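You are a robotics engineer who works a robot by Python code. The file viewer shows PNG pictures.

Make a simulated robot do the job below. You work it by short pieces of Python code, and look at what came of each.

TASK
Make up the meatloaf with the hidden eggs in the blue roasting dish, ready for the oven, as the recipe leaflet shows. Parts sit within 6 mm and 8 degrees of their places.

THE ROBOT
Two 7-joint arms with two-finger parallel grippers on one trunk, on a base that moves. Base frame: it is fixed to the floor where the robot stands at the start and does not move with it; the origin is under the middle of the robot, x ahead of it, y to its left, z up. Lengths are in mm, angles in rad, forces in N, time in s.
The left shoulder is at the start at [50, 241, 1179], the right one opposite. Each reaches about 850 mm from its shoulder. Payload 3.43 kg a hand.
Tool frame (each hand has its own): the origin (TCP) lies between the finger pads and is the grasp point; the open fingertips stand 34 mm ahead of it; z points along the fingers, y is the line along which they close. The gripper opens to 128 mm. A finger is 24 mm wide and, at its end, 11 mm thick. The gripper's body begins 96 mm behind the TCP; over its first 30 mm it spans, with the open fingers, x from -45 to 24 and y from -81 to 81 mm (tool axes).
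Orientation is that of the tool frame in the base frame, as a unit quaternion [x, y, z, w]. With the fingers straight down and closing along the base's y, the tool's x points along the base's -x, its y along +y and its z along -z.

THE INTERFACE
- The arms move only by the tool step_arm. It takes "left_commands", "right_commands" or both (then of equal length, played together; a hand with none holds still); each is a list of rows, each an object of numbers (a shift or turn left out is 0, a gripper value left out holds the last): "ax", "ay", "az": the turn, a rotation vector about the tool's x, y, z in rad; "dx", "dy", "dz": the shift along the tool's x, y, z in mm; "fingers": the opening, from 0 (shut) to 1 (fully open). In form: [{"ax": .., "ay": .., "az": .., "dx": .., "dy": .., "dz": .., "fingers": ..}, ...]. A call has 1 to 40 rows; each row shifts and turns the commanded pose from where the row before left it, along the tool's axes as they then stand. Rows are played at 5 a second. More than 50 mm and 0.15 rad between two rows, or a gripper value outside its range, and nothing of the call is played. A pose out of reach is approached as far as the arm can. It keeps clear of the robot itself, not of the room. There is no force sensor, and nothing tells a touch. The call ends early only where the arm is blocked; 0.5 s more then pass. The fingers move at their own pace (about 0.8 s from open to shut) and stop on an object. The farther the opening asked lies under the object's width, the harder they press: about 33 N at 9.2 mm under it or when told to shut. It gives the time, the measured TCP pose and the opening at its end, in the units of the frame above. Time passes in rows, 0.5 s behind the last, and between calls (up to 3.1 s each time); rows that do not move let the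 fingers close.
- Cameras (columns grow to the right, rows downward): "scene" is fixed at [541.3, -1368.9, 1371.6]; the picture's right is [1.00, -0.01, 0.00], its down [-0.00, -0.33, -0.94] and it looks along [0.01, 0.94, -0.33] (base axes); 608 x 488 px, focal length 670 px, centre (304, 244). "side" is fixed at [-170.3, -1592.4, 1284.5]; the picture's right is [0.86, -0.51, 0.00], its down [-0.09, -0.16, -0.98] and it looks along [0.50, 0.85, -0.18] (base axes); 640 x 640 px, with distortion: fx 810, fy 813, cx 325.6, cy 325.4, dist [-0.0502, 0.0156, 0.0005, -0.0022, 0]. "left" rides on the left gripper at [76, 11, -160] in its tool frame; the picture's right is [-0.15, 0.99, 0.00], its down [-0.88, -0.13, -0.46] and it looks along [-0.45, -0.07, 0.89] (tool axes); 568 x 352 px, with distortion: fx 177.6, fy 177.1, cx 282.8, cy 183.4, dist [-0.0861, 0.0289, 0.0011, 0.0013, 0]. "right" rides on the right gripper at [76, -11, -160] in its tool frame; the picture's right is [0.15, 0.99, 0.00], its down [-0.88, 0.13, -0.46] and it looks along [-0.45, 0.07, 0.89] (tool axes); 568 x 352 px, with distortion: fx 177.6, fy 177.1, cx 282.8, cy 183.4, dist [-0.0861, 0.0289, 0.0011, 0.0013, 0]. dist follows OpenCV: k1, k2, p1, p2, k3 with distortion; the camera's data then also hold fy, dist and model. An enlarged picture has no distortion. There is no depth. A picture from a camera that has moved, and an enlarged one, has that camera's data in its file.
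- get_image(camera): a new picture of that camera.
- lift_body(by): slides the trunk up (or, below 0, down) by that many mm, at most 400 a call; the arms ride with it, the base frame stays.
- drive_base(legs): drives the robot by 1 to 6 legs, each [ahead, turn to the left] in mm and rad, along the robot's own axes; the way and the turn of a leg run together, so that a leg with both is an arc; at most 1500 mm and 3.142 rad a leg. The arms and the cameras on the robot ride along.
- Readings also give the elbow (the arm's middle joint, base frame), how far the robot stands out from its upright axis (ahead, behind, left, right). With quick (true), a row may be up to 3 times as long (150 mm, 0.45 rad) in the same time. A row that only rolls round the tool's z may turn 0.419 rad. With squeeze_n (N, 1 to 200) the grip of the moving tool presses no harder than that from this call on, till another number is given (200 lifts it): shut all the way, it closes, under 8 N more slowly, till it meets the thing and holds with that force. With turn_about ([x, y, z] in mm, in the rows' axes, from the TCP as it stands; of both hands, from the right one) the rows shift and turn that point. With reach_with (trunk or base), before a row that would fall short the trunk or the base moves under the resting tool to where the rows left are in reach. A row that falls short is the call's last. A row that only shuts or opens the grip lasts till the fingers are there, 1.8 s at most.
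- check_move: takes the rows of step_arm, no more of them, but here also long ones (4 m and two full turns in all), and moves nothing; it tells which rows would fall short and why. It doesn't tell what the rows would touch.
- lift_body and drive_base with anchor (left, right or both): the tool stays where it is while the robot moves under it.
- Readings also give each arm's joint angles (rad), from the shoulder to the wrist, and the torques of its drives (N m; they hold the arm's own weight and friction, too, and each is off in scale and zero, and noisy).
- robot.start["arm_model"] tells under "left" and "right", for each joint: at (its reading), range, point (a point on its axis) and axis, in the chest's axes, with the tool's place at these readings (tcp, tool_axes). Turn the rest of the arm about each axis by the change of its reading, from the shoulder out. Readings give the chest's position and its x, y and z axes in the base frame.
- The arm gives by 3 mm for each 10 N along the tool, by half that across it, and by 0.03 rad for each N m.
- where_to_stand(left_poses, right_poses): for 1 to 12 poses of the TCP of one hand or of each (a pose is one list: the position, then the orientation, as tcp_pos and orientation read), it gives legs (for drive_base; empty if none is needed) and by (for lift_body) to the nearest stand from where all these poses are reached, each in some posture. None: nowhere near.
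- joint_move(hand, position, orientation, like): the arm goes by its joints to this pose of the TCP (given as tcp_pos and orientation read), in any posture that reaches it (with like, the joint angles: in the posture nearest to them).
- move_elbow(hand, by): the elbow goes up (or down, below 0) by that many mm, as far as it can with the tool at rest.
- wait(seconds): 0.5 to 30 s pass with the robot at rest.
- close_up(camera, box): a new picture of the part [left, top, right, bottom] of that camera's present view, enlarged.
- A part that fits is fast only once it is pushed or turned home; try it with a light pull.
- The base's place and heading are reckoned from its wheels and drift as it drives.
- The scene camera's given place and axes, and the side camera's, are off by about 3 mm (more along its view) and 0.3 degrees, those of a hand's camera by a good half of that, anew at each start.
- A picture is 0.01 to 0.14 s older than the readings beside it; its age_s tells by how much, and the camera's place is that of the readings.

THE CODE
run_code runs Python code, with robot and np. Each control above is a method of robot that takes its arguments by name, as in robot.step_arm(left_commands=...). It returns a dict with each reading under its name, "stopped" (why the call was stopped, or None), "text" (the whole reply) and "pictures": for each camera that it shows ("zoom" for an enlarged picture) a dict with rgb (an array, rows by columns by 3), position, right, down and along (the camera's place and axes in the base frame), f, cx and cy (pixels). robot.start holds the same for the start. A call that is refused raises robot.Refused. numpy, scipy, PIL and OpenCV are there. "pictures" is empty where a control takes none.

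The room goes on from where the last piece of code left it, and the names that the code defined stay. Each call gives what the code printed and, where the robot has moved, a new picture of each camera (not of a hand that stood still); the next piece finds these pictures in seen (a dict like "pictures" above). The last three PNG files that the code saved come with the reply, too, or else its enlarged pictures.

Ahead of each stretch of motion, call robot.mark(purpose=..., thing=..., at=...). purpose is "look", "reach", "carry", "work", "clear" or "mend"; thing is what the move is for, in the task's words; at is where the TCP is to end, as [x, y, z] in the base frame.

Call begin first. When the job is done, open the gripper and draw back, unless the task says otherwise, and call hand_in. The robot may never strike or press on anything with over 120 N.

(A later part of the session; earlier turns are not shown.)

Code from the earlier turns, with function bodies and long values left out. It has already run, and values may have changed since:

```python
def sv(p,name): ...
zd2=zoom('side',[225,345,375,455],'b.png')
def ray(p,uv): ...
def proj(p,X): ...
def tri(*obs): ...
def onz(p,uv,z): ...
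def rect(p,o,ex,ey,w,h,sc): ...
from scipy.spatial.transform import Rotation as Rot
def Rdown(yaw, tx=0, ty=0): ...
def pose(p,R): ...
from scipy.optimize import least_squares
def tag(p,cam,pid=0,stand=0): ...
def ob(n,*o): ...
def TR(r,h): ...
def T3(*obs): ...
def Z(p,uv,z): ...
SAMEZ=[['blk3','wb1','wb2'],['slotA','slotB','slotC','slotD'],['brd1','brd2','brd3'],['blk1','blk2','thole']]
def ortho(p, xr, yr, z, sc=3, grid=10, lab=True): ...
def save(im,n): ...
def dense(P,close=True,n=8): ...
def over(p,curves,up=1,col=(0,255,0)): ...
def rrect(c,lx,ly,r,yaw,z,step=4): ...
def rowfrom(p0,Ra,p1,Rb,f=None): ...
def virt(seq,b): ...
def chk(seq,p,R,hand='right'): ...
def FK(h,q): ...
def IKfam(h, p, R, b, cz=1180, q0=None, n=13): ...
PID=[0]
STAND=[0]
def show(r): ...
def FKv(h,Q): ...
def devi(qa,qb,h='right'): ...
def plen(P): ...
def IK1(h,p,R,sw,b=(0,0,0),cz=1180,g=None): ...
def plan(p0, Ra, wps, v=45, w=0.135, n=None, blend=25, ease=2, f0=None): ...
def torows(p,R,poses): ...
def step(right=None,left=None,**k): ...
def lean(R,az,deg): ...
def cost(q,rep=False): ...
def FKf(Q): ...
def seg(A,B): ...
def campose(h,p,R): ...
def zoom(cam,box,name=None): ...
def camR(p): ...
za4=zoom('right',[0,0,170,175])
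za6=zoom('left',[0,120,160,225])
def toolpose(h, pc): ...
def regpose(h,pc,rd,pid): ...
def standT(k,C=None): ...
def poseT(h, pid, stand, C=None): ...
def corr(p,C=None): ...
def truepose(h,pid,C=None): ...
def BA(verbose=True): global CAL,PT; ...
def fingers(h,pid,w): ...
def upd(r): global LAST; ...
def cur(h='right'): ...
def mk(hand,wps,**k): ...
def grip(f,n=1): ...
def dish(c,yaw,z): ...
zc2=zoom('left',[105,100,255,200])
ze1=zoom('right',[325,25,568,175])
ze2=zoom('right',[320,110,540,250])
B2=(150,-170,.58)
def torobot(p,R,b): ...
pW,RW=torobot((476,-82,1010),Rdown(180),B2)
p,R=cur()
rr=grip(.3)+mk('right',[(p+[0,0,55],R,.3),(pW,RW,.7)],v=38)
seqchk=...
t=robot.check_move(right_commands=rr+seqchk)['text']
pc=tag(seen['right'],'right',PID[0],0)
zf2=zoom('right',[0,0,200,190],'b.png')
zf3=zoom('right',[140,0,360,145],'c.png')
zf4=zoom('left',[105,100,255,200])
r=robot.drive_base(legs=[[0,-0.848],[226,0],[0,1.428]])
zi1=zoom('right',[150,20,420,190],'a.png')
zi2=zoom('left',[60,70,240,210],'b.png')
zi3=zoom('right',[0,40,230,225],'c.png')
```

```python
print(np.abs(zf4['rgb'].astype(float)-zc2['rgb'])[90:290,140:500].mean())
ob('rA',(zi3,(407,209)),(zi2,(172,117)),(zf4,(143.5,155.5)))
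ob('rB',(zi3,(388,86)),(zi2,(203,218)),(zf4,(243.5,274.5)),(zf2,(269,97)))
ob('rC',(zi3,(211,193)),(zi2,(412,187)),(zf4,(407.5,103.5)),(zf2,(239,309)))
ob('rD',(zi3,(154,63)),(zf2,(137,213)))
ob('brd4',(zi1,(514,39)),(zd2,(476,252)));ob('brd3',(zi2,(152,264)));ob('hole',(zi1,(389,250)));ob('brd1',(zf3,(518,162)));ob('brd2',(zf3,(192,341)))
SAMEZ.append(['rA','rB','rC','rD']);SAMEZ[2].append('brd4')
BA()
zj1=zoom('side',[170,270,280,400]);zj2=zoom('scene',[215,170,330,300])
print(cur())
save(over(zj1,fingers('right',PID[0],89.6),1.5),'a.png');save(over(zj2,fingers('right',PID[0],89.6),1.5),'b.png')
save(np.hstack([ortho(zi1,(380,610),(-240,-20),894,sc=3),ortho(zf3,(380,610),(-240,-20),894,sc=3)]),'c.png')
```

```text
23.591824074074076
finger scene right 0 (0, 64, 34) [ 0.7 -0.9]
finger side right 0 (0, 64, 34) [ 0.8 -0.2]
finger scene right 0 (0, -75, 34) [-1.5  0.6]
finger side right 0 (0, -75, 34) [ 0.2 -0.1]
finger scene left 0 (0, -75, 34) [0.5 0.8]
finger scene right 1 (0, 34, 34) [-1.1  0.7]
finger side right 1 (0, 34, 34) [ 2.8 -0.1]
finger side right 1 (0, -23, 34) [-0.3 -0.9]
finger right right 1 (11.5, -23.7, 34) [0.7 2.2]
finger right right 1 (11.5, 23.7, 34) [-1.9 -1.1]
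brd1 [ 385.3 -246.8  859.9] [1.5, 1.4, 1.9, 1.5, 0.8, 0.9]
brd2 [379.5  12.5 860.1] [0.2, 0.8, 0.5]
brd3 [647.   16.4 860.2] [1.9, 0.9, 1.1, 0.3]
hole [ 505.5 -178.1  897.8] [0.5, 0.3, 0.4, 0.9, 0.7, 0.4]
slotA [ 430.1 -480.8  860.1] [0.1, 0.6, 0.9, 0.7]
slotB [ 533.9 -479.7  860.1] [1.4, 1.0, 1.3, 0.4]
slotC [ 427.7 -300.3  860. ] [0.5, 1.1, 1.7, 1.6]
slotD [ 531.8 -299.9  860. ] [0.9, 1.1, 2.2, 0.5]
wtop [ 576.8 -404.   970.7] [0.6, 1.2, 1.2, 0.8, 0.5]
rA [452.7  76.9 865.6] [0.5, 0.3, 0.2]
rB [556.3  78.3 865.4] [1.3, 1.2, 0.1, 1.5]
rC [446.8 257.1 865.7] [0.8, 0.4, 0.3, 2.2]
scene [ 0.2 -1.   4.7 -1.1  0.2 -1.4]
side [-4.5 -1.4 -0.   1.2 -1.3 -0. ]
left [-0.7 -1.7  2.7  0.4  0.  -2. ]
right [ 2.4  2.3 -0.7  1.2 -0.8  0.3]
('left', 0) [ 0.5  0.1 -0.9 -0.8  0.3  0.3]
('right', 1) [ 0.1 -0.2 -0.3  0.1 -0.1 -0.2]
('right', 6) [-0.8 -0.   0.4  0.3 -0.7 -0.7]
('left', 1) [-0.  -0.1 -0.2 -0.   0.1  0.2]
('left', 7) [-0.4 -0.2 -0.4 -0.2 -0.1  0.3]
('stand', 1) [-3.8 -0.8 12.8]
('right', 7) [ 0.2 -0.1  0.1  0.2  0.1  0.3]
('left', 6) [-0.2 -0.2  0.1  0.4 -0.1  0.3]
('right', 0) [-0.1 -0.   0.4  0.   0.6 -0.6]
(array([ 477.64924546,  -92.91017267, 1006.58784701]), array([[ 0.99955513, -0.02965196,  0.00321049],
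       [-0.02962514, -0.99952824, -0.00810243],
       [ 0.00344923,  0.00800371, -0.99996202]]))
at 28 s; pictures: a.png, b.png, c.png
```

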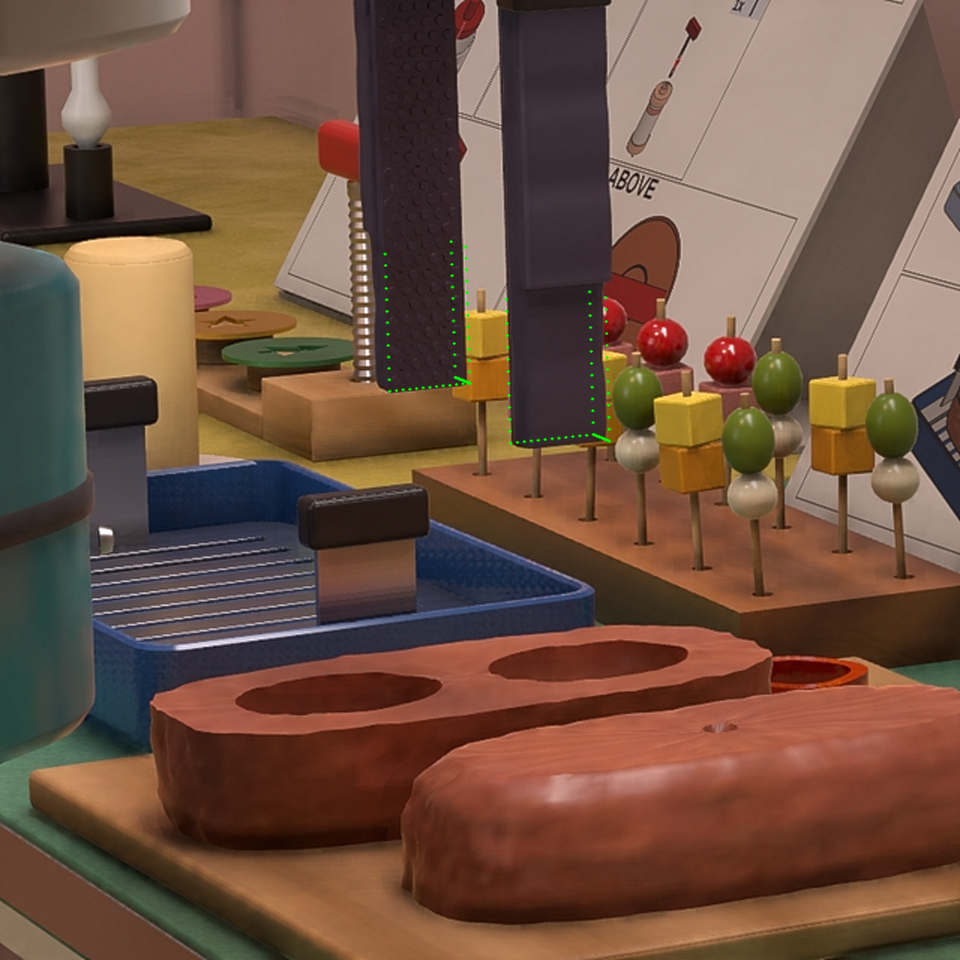

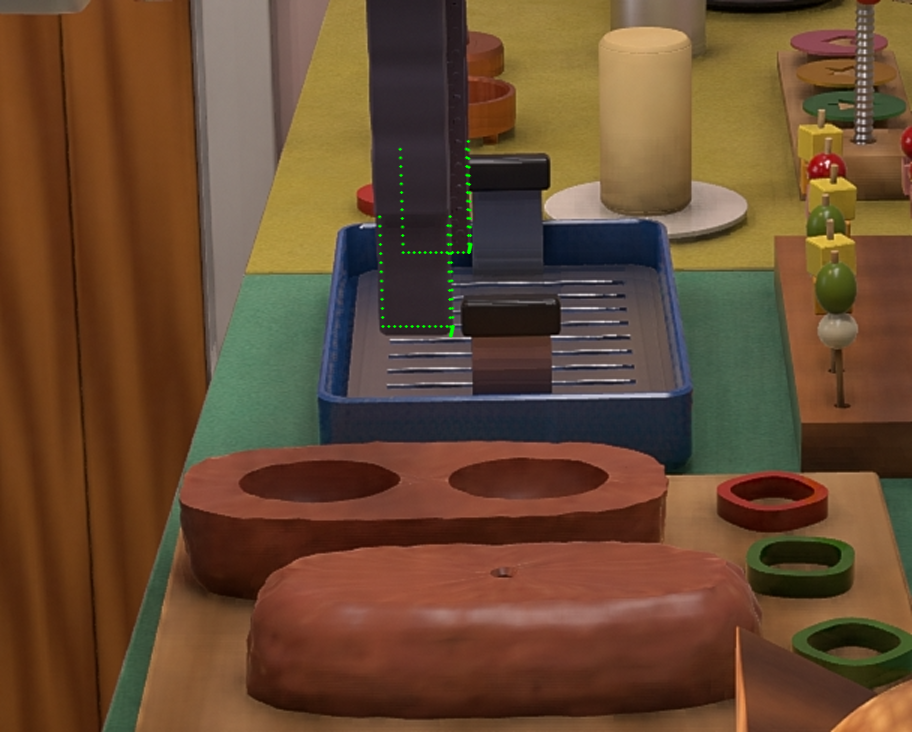

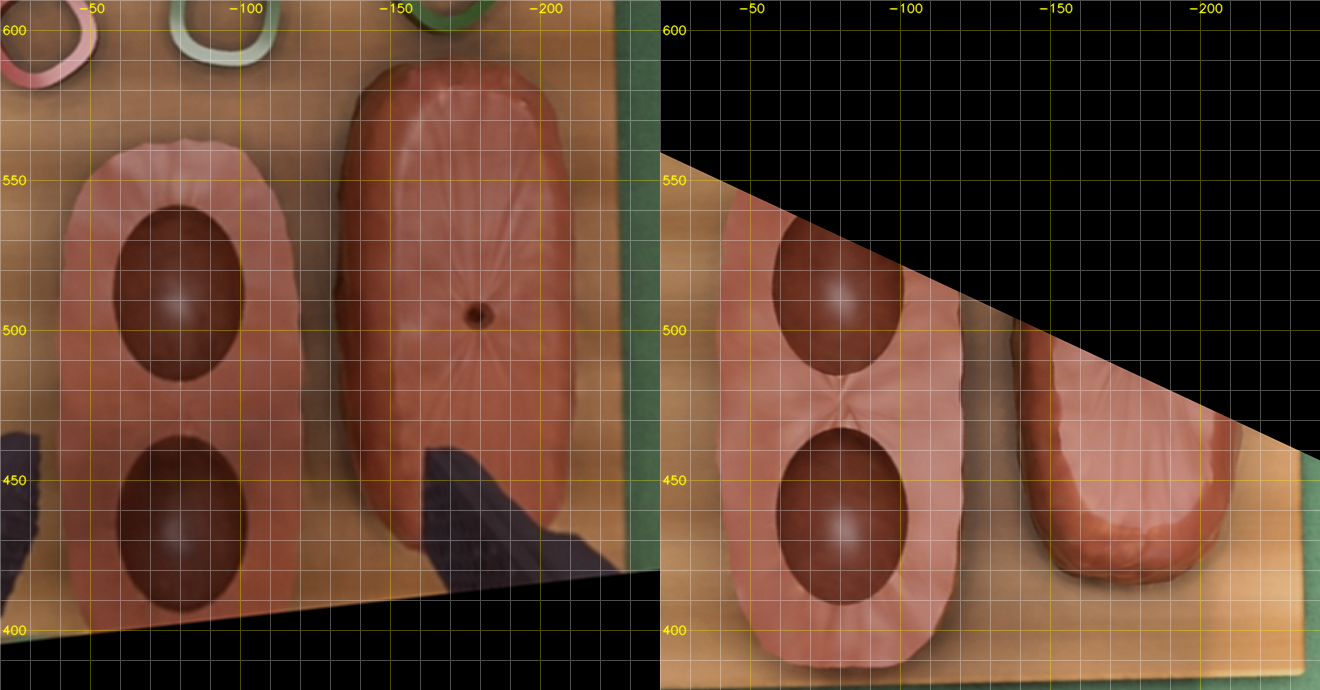

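```python
from scipy.ndimage import map_coordinates,gaussian_filter
def edgefit(pics,model,x0,free=None,rng=3.,sign=0,chan=None,it=4,mask=None,verbose=True):
    # model(x)->(N,3) closed outline; snaps it to colour edges in every picture
    x=np.array(x0,float);free=list(range(len(x))) if free is None else free
    ims=[gaussian_filter(p['rgb'].astype(float),(1,1,0)) for p in pics];qs_=[corr(p) for p in pics]
    for k in range(it):
        tg=[]
        for j,(q,im) in enumerate(zip(qs_,ims)):
            X=model(x);uv=proj(q,X);t=np.roll(uv,-1,0)-np.roll(uv,1,0);t/=np.linalg.norm(t,axis=1)[:,None];n=np.c_[t[:,1],-t[:,0]]
            pxmm=q['f']/np.linalg.norm(X.mean(0)-q['position']);w=max(rng*pxmm/(1+k*.6),2.5);s=np.linspace(-w,w,41)
            U=uv[:,None]+n[:,None]*s[None,:,None]
            pr_=np.stack([map_coordinates(im[...,c],[U[...,1],U[...,0]],order=1,mode='nearest') for c in range(3)],-1)
            g=np.linalg.norm(np.gradient(pr_,s,axis=1),axis=-1);i=g.argmax(1);ok=(i>0)&(i<40)&(g.max(1)>2)&(uv[:,0]>3)&(uv[:,1]>3)&(uv[:,0]<im.shape[1]-3)&(uv[:,1]<im.shape[0]-3)
            if mask is not None: ok&=mask(j,X,uv)
            tg.append((ok,uv+n*s[i][:,None],n))
        def res(y):
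            z=x.copy();z[free]=y;X=model(z);return np.concatenate([((proj(q,X)-t)*n).sum(1)[ok] for q,(ok,t,n) in zip(qs_,tg)])
        s_=least_squares(res,x[free],loss='cauchy',f_scale=.7);x[free]=s_.x
    if verbose: print(np.round(x,2).tolist(),'med px',round(float(np.median(np.abs(s_.fun))),2),[int(t[0].sum()) for t in tg])
    return x
def ell(x,n=72):
    t=np.linspace(0,2*np.pi,n,endpoint=False);a=np.radians(x[5]);u,v=x[3]*np.cos(t),x[4]*np.sin(t)
    return np.c_[x[0]+u*np.cos(a)-v*np.sin(a),x[1]+u*np.sin(a)+v*np.cos(a),np.full(n,x[2])]
h1=edgefit([zi1,zf3,zj1,zj2,za6],ell,[437,-81,897,29.5,22,.5]);h2=edgefit([zi1,ze2,zj1,zj2,za6],ell,[513,-80,897,29.5,22,.5])
for pp in([zi1],):
    edgefit(pp,ell,h1,free=[0,1]);edgefit(pp,ell,h2,free=[0,1])
LC=(h1[:3]+h2[:3])/2;LY=np.degrees(np.arctan2(h2[1]-h1[1],h2[0]-h1[0]));print(LC,LY,np.linalg.norm(h2[:2]-h1[:2]))
hh=edgefit([zi1,ze2,za4,zj1,zj2],lambda x:ell([x[0],x[1],x[2],x[3],x[3],0],36),[505.5,-178,899,5],rng=1.5)
zm=zoom('right',[240,70,380,205])
save(np.hstack([ortho(zm,(430,530),(-170,-25),LC[2],sc=5),ortho(zm,(430,530),(-170,-100),866,sc=5)]),'a.png')
def dishm(x): return rrect(x[:2],x[3],x[4],14,x[5],x[2],4)[:190]
save(over(zi3,dish([498.4,167.5],1.45,883.5)+[np.array([PT[n] for n in('rA','rB','rC','rD')])],2),'b.png')
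save(over(zi2,dish([498.4,167.5],1.45,883.5),2),'c.png')
rk=np.mean([PT[n] for n in('rA','rB','rC','rD')],0);print(rk,[np.round(PT[n],1) for n in('rA','rB','rC','rD')])
```

```text
[436.6, -80.94, 895.73, 28.98, 21.89, 1.72] med px 0.51 [72, 61, 72, 72, 72]
[512.55, -79.87, 895.69, 29.22, 21.71, 2.07] med px 0.5 [72, 55, 72, 72, 72]
[436.26, -80.52, 895.73, 28.98, 21.89, 1.72] med px 0.14 [72]
[512.56, -79.44, 895.69, 29.22, 21.71, 2.07] med px 0.24 [72]
[474.57860404 -80.40682415 895.7096501 ] 0.8067799206414501 75.95785167586477
[505.48, -178.47, 898.05, 4.33] med px 0.51 [36, 29, 16, 35, 35]
[501.2943084  167.85133869 865.57025417] [array([452.7,  76.9, 865.6]), array([556.3,  78.3, 865.4]), array([446.8, 257.1, 865.7]), array([549.3, 259.1, 865.5])]
at 28 s; pictures: a.png, b.png, c.png
```

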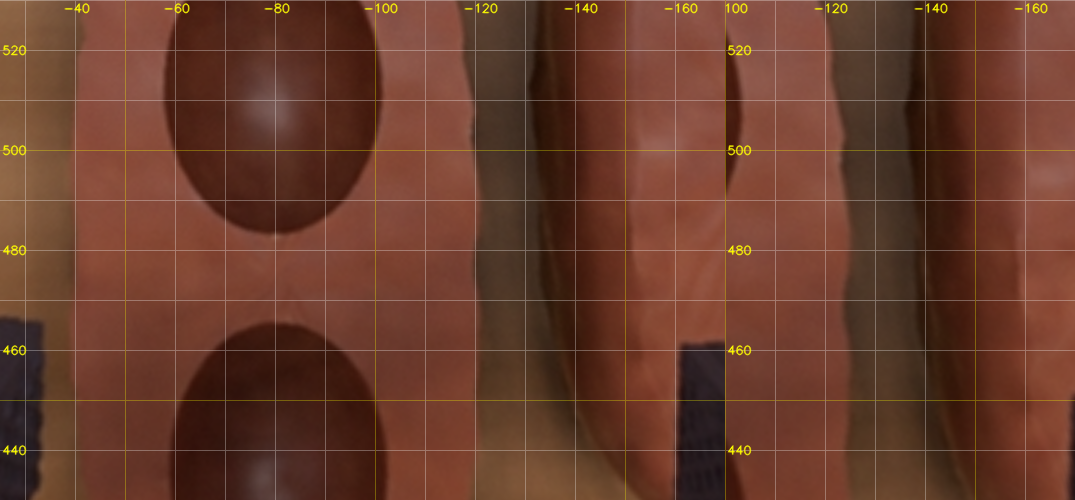

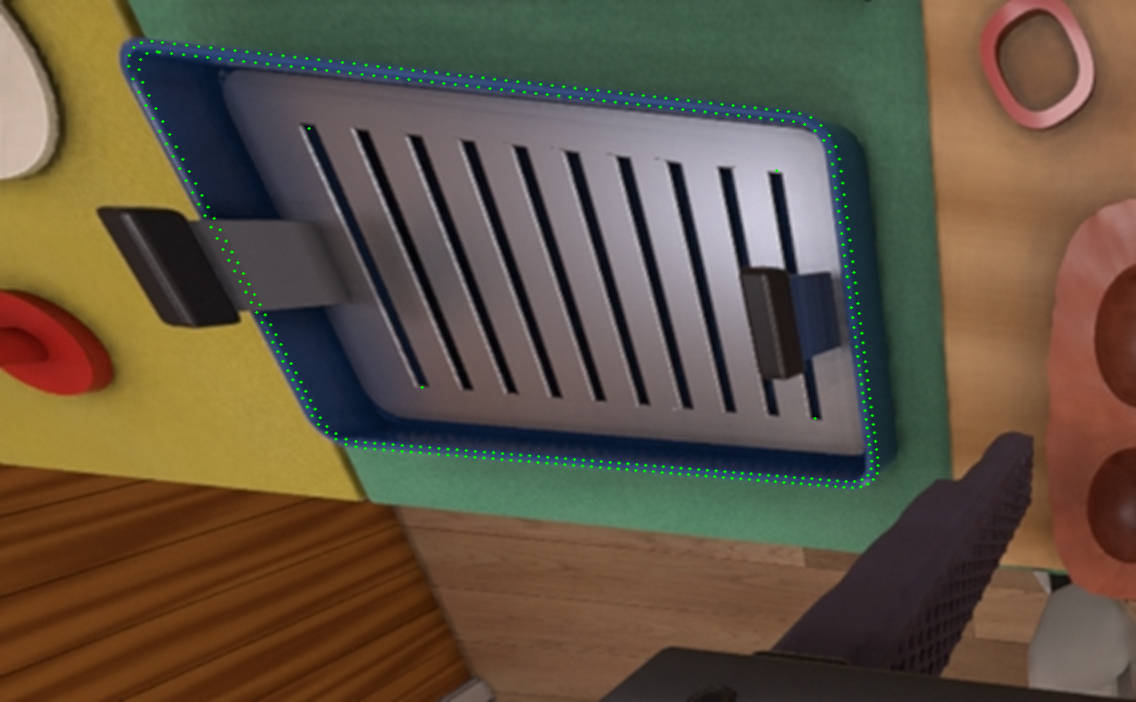

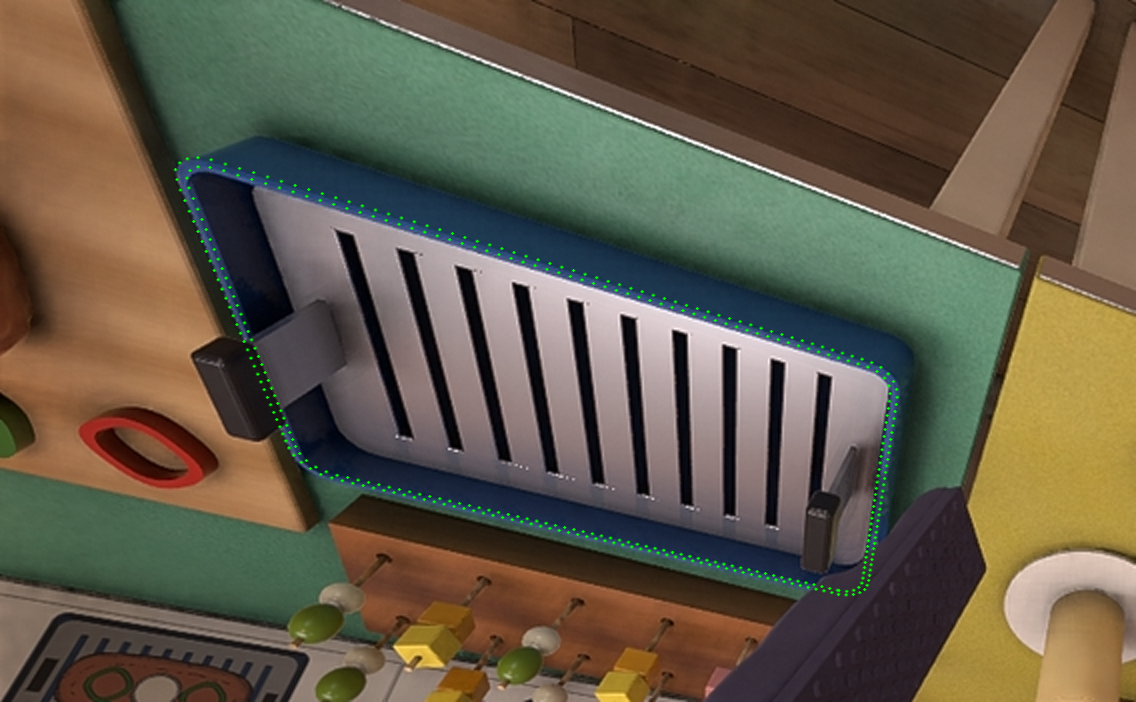

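```python
G=np.array([474.5,-79.7,906.]);RG=Rdown(180.8)
robot.mark(purpose='reach',thing='lower loaf half',at=G.tolist())
r=step(right=mk('right',[(G+[0,0,33],RG)],v=25))
zn=zoom('right',[190,60,400,210]);
fc=fingers('right',PID[0],89.6)
save(over(zn,fc+[ell(h1),ell(h2)],2),'a.png')
edgefit([zn],ell,h2,free=[0,1]);
save(ortho(zn,(440,540),(-170,-20),LC[2],sc=6),'b.png')
```

```text
left [ 307.8  387.3 1080.1] read [319.2, 389.5, 1079.6] yaw,tx,ty [30.78, 8.27, -13.71] w 127.9 q [1.85, 1.39, -1.46, 1.97, -1.52, 1.68, -2.56] elbow [-19.0, 355.0, 1202.0]
right [474.1 -80.9 939.7] read [478.0, -78.5, 939.6] yaw,tx,ty [-179.09, -0.01, -0.09] w 89.1 q [1.44, 0.55, -1.45, 2.2, -1.64, 1.68, 2.18] elbow [631.0, -337.0, 1144.0]
t 29.8 stopped None chest [156.2, -170.3, 1180.2] base [155.1, -171.4, 0.542] tq [17.04, -0.62, 4.62, 1.05, -0.03, 0.15, 0.16]
[513.12, -80.26, 895.69, 29.22, 21.71, 2.07] med px 0.38 [72]
at 30 s; pictures: scene, right, side, a.png, b.png
```

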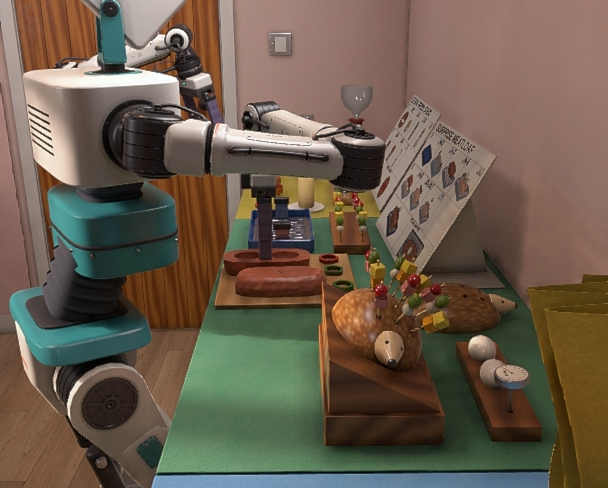

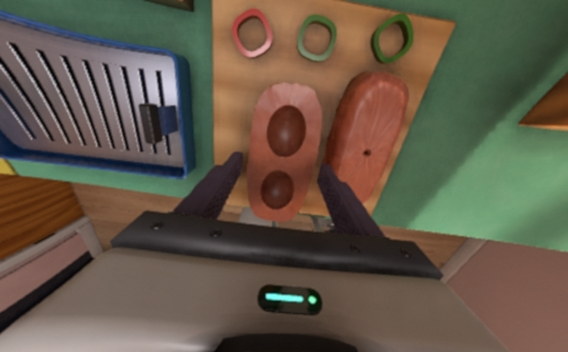

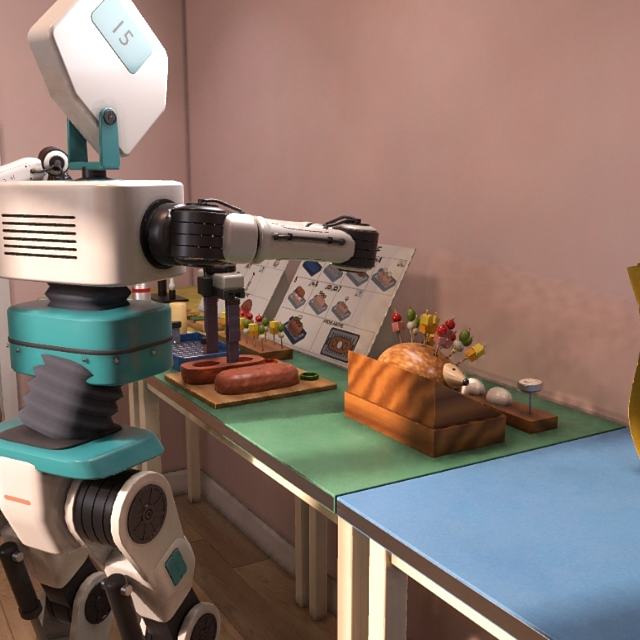

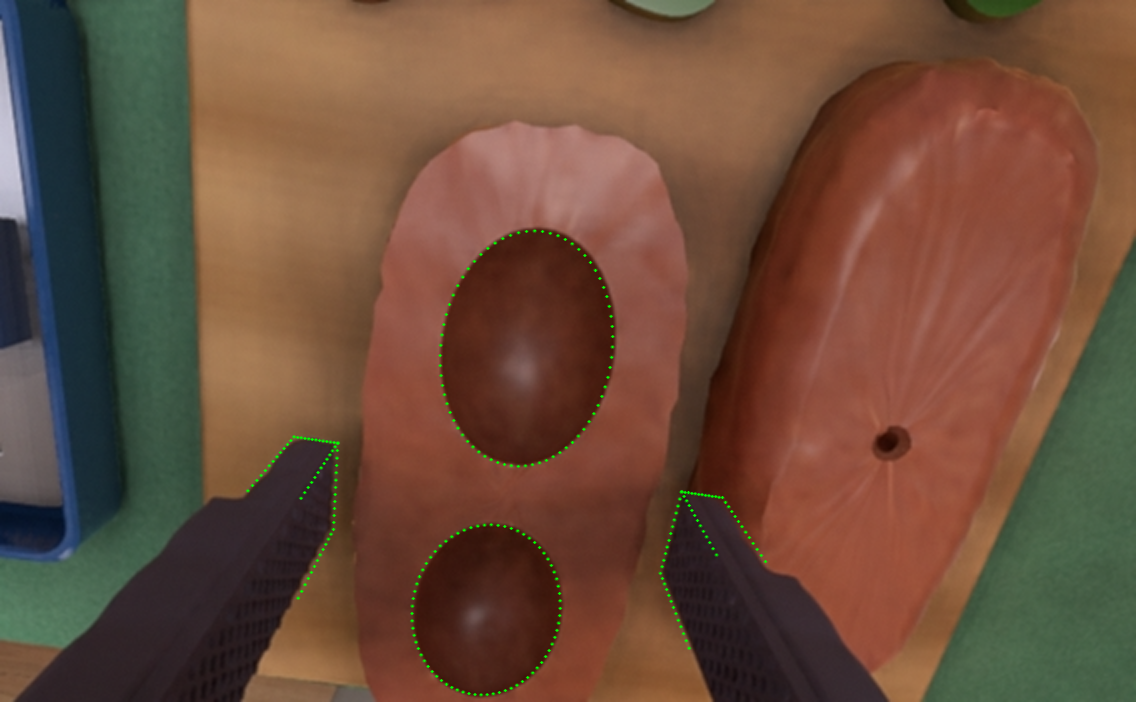

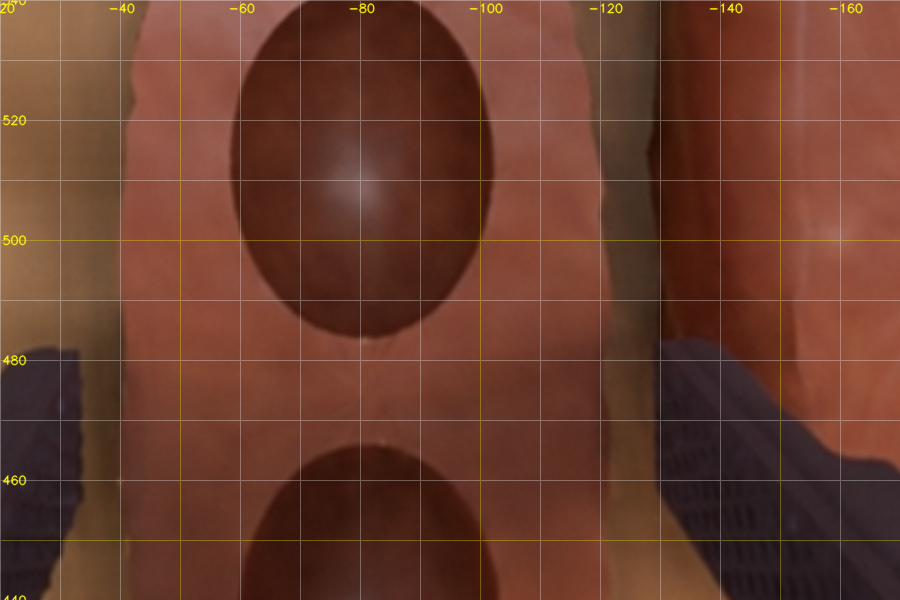

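```python
p,R=cur()
r=step(right=mk('right',[(np.array([p[0]+.8,p[1]+.7,906.]),R)],v=12)+grip(0),squeeze_n=22)
zo=zoom('right',[190,60,400,230])
g1=edgefit([zo],ell,h1,free=[0,1]);g2=edgefit([zo],ell,h2,free=[0,1])
p,R=cur();lc=(g1[:3]+g2[:3])/2;ly=np.degrees(np.arctan2(g2[1]-g1[1],g2[0]-g1[0]));offL=R.T@(lc-p);print(lc,ly,offL)
save(over(zo,[ell(g1),ell(g2)],2),'a.png')
```

```text
left [ 307.3  387.3 1080.1] read [318.7, 389.5, 1079.5] yaw,tx,ty [30.8, 8.27, -13.69] w 127.9 q [1.85, 1.39, -1.46, 1.97, -1.52, 1.68, -2.56] elbow [-19.0, 355.0, 1202.0]
right [474.3 -78.7 905.3] read [479.3, -77.5, 904.2] yaw,tx,ty [-179.23, -0.07, -0.05] w 79.8 q [1.37, 0.56, -1.51, 2.18, -1.74, 1.63, 2.16] elbow [628.0, -335.0, 1126.0]
t 32.0 stopped None chest [156.2, -170.3, 1180.2] base [155.1, -171.4, 0.542] tq [16.94, -0.62, 4.6, 2.02, 0.22, 0.31, 0.18]
[434.68, -79.19, 895.73, 28.98, 21.89, 1.72] med px 0.4 [69]
[511.45, -78.16, 895.69, 29.22, 21.71, 2.07] med px 0.48 [72]
[473.06512854 -78.67807138 895.7096501 ] 0.7676722541984049 [-1.27684368 -0.09776293  9.63651408]
at 32 s; pictures: scene, right, side, a.png
```

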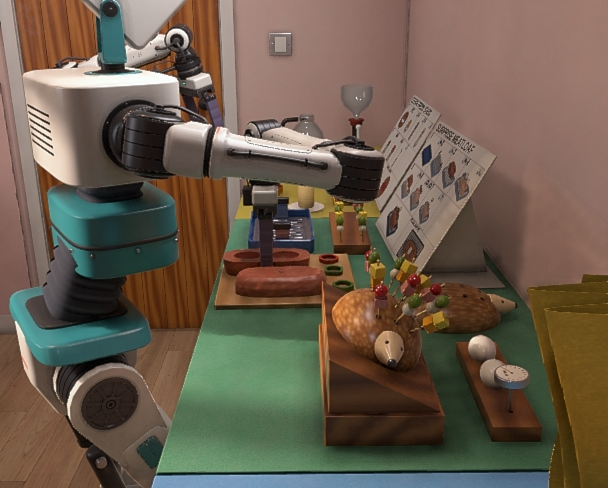

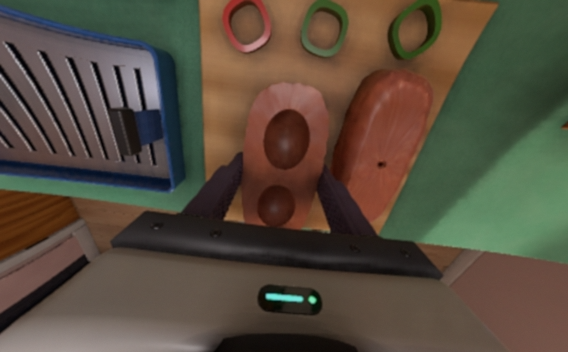

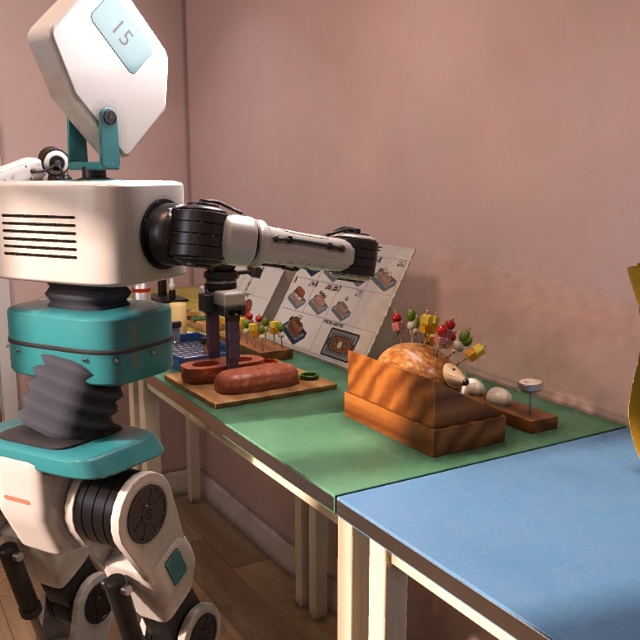

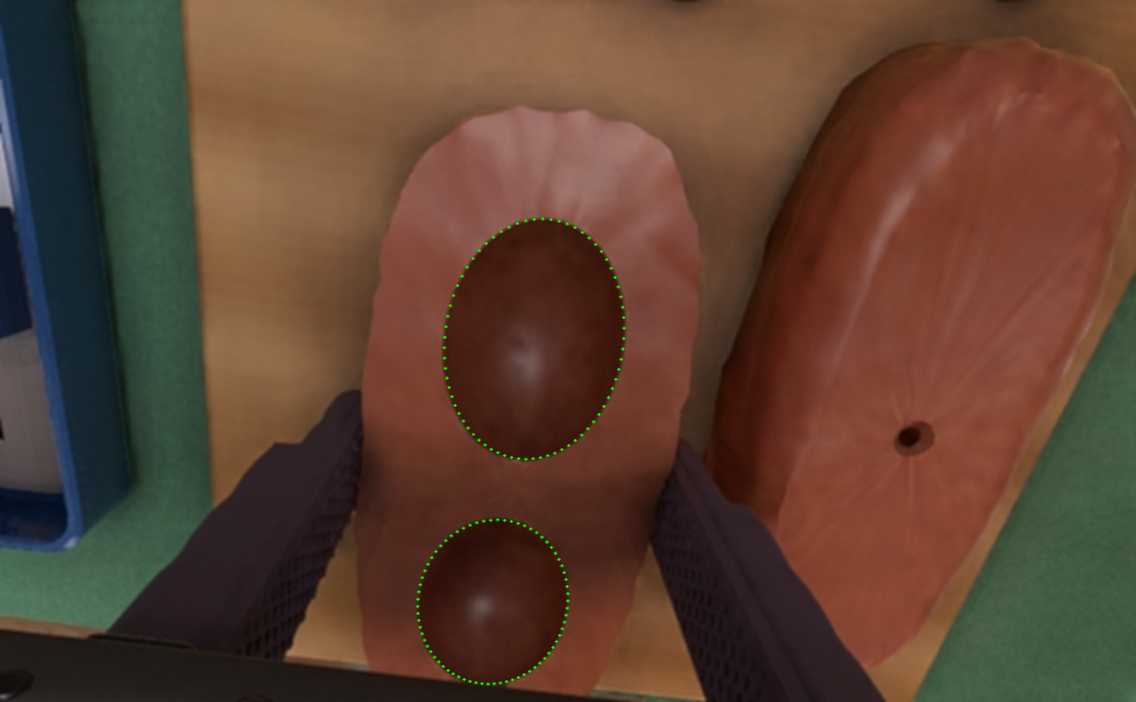

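```python
def loafm(x):
    a=np.radians(x[3]);d=38*np.array([np.cos(a),np.sin(a)])
    return np.vstack([ell([*(x[:2]+s*d),x[2],29.15,21.85,x[3]]) for s in(1,-1)])
lf=edgefit([zo],loafm,[*lc,ly]);p,R=cur();offL=R.T@(lf[:3]-p);print(offL)
Rt=Rdown(180.77+(91.6-lf[3]));LT=np.array([500.2,167.9,901.3]);T=LT-Rt@offL;T[2]=911.;print(T)
rr=mk('right',[(p+[0,2,50],R),(p+[5,40,80],Rdown(195)),(np.array([T[0],T[1]-6,988]),Rt),(T+[0,0,22],Rt)],v=32,w=.125,ease=3,blend=18)
t=robot.check_move(right_commands=rr)['text'];print(len(rr),t)
if t.startswith('every'):
    robot.mark(purpose='carry',thing='lower loaf half',at=T.tolist())
    r=step(right=rr)
    zp=zoom('right',[170,40,410,230]);zq=zoom('left',[70,85,230,195]);zr=zoom('scene',[240,180,325,260])
    p,R=cur();lf2=edgefit([zp],loafm,[*(p+R@offL),91.6]);print(R.T@(lf2[:3]-p))
    lf3=edgefit([zq,zr],loafm,lf2)
    sl=[np.array([PT[n] for n in('rA','rB','rC','rD')])]
    save(over(zp,[loafm(lf2)]+dish([499,168],1.45,883.5)[:1]+sl,2),'a.png');save(over(zq,[loafm(lf2)]+dish([499,168],1.45,883.5)[:1]+sl,2),'b.png');save(over(zr,[loafm(lf2)]+dish([499,168],1.45,883.5)[:1],1.5),'c.png')
```

```text
[473.64, -78.55, 897.32, 0.81] med px 0.13 [140]
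[-0.69525755 -0.2196966   8.0216399 ]
[500.40070847 168.60097487 911.        ]
19 every row is in reach
left [ 307.5  387.8 1079.7] read [318.8, 389.9, 1079.2] yaw,tx,ty [30.81, 8.25, -13.68] w 127.9 q [1.85, 1.39, -1.46, 1.97, -1.52, 1.68, -2.56] elbow [-19.0, 355.0, 1202.0]
right [502.  167.  934.2] read [509.2, 169.1, 933.8] yaw,tx,ty [-88.42, 0.08, 0.04] w 79.8 q [1.5, -0.18, -1.5, 1.03, -1.67, 1.6, 0.16] elbow [543.0, -134.0, 1160.0]
t 36.2 stopped None chest [156.4, -170.1, 1180.2] base [155.1, -171.3, 0.542] tq [24.16, -0.54, 5.23, 1.48, 0.03, 0.1, 0.13]
[501.74, 166.24, 925.86, 91.65] med px 0.24 [142]
[-0.73581718 -0.23113738  8.31729628]
[501.74, 165.31, 924.74, 91.88] med px 0.43 [57, 142]
at 36 s; pictures: scene, right, side, a.png, b.png, c.png
```

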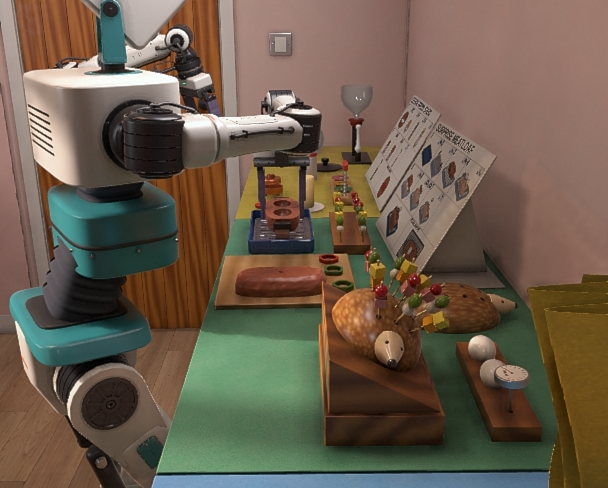

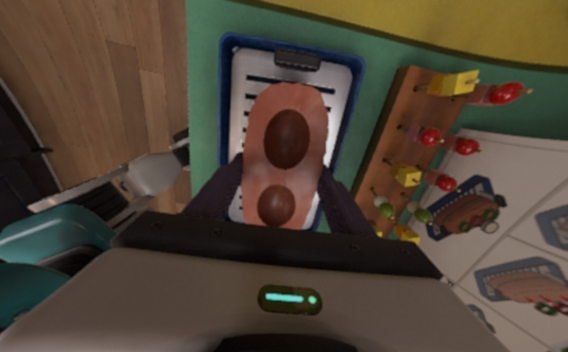

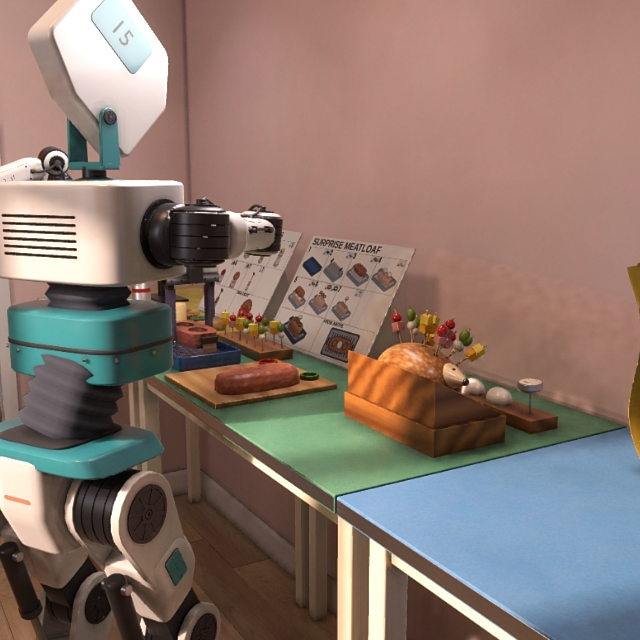

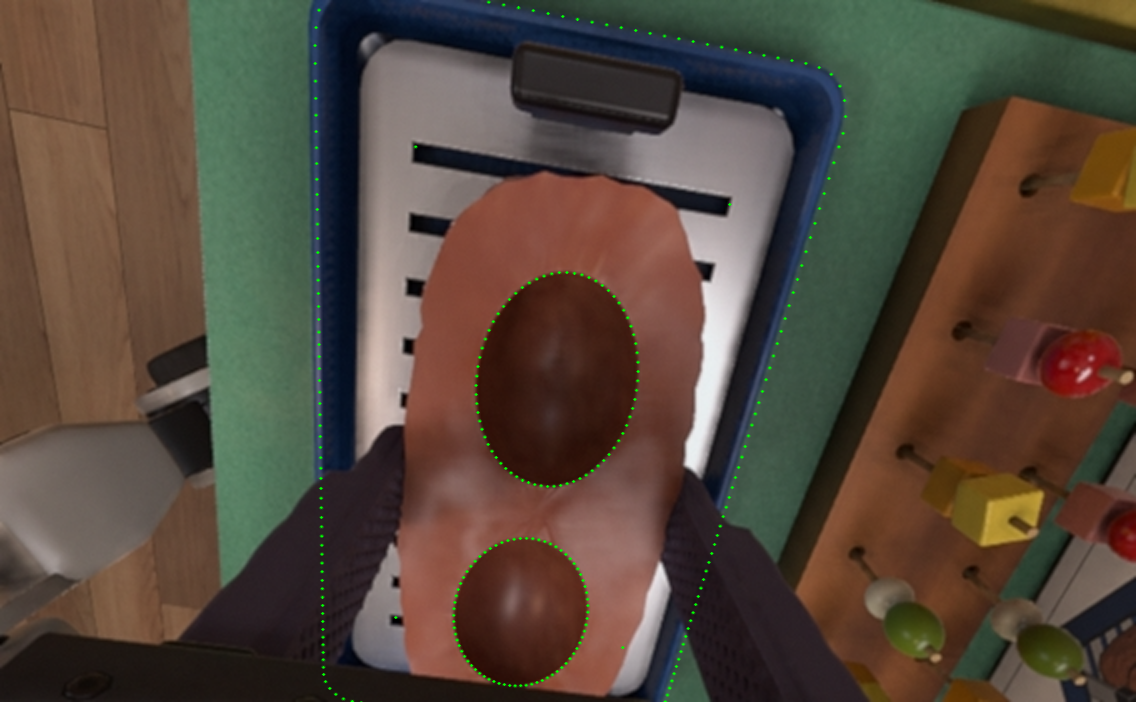

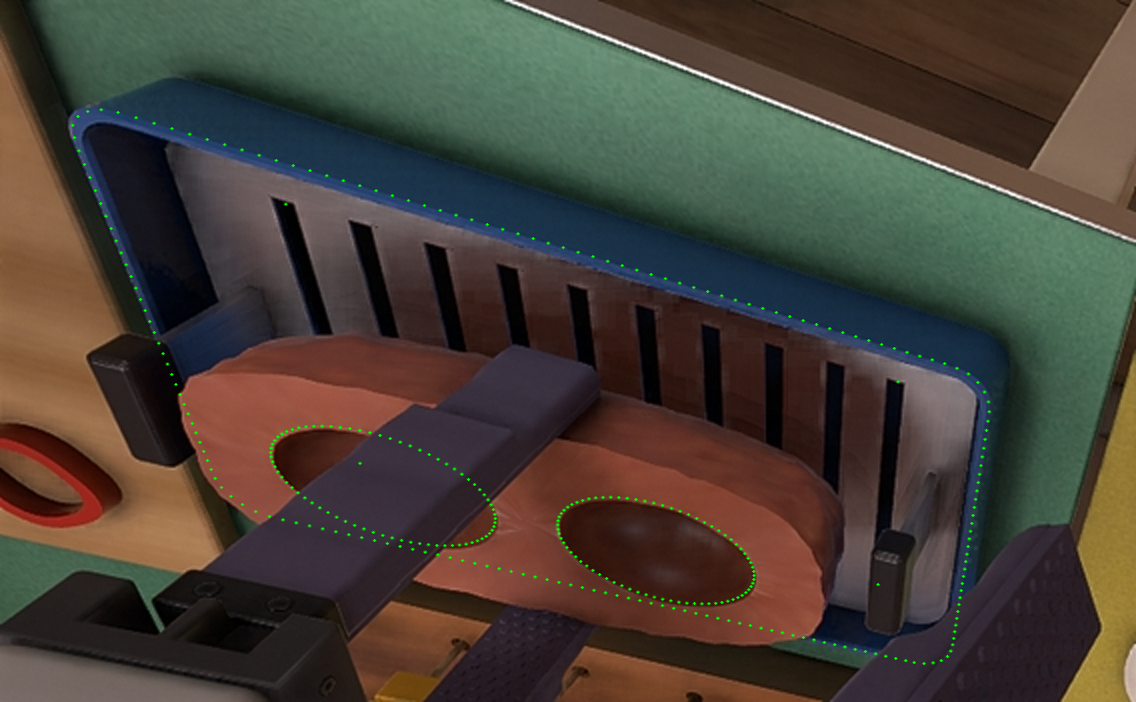

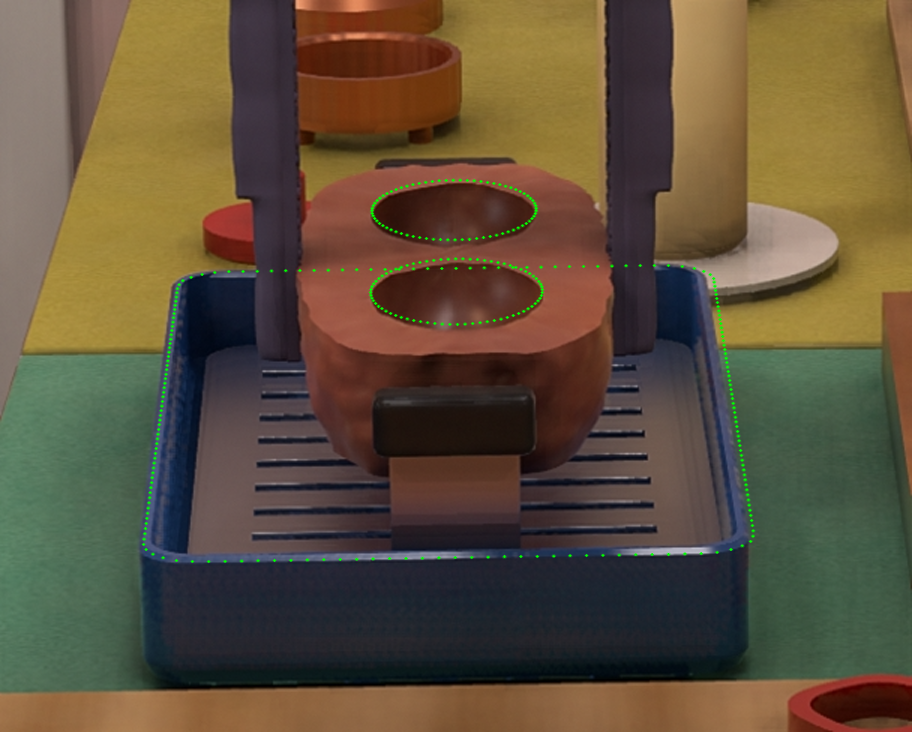

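```python
p,R=cur()
r=step(right=mk('right',[(p+[-1.8,1.0,-8],R),(p+[-1.8,1.0,-25.2],R)],v=7,blend=3))
zp=zoom('right',[170,30,410,230]);zq=zoom('left',[70,85,230,195]);zr=zoom('scene',[240,180,325,260])
p,R=cur();lf2=edgefit([zp],loafm,[*(p+R@offL),91.6]);print(R.T@(lf2[:3]-p))
lf3=edgefit([zq,zr],loafm,lf2)
save(over(zp,[loafm(lf2)]+dish([499,168],1.45,883.5)[:1]+sl,2),'a.png');save(over(zr,[loafm(lf2)]+dish([499,168],1.45,883.5)[:1],1.5),'c.png')
```

```text
left [ 307.4  387.7 1079.9] read [318.7, 389.8, 1079.3] yaw,tx,ty [30.8, 8.26, -13.69] w 127.9 q [1.85, 1.39, -1.46, 1.97, -1.52, 1.68, -2.56] elbow [-19.0, 355.0, 1202.0]
right [499.3 168.4 908.3] read [508.0, 170.2, 908.0] yaw,tx,ty [-88.49, 0.06, -0.05] w 79.8 q [1.46, -0.19, -1.53, 1.01, -1.69, 1.56, 0.16] elbow [540.0, -133.0, 1144.0]
t 37.8 stopped None chest [156.3, -170.1, 1180.3] base [155.1, -171.4, 0.542] tq [23.69, -1.46, 4.75, 1.67, 0.07, 0.04, 0.11]
[499.0, 167.74, 900.16, 91.57] med px 0.19 [142]
[-0.69934129 -0.31676858  8.17613471]
[499.94, 167.85, 898.59, 90.34] med px 0.38 [109, 88]
at 38 s; pictures: scene, right, side, a.png, c.png
```

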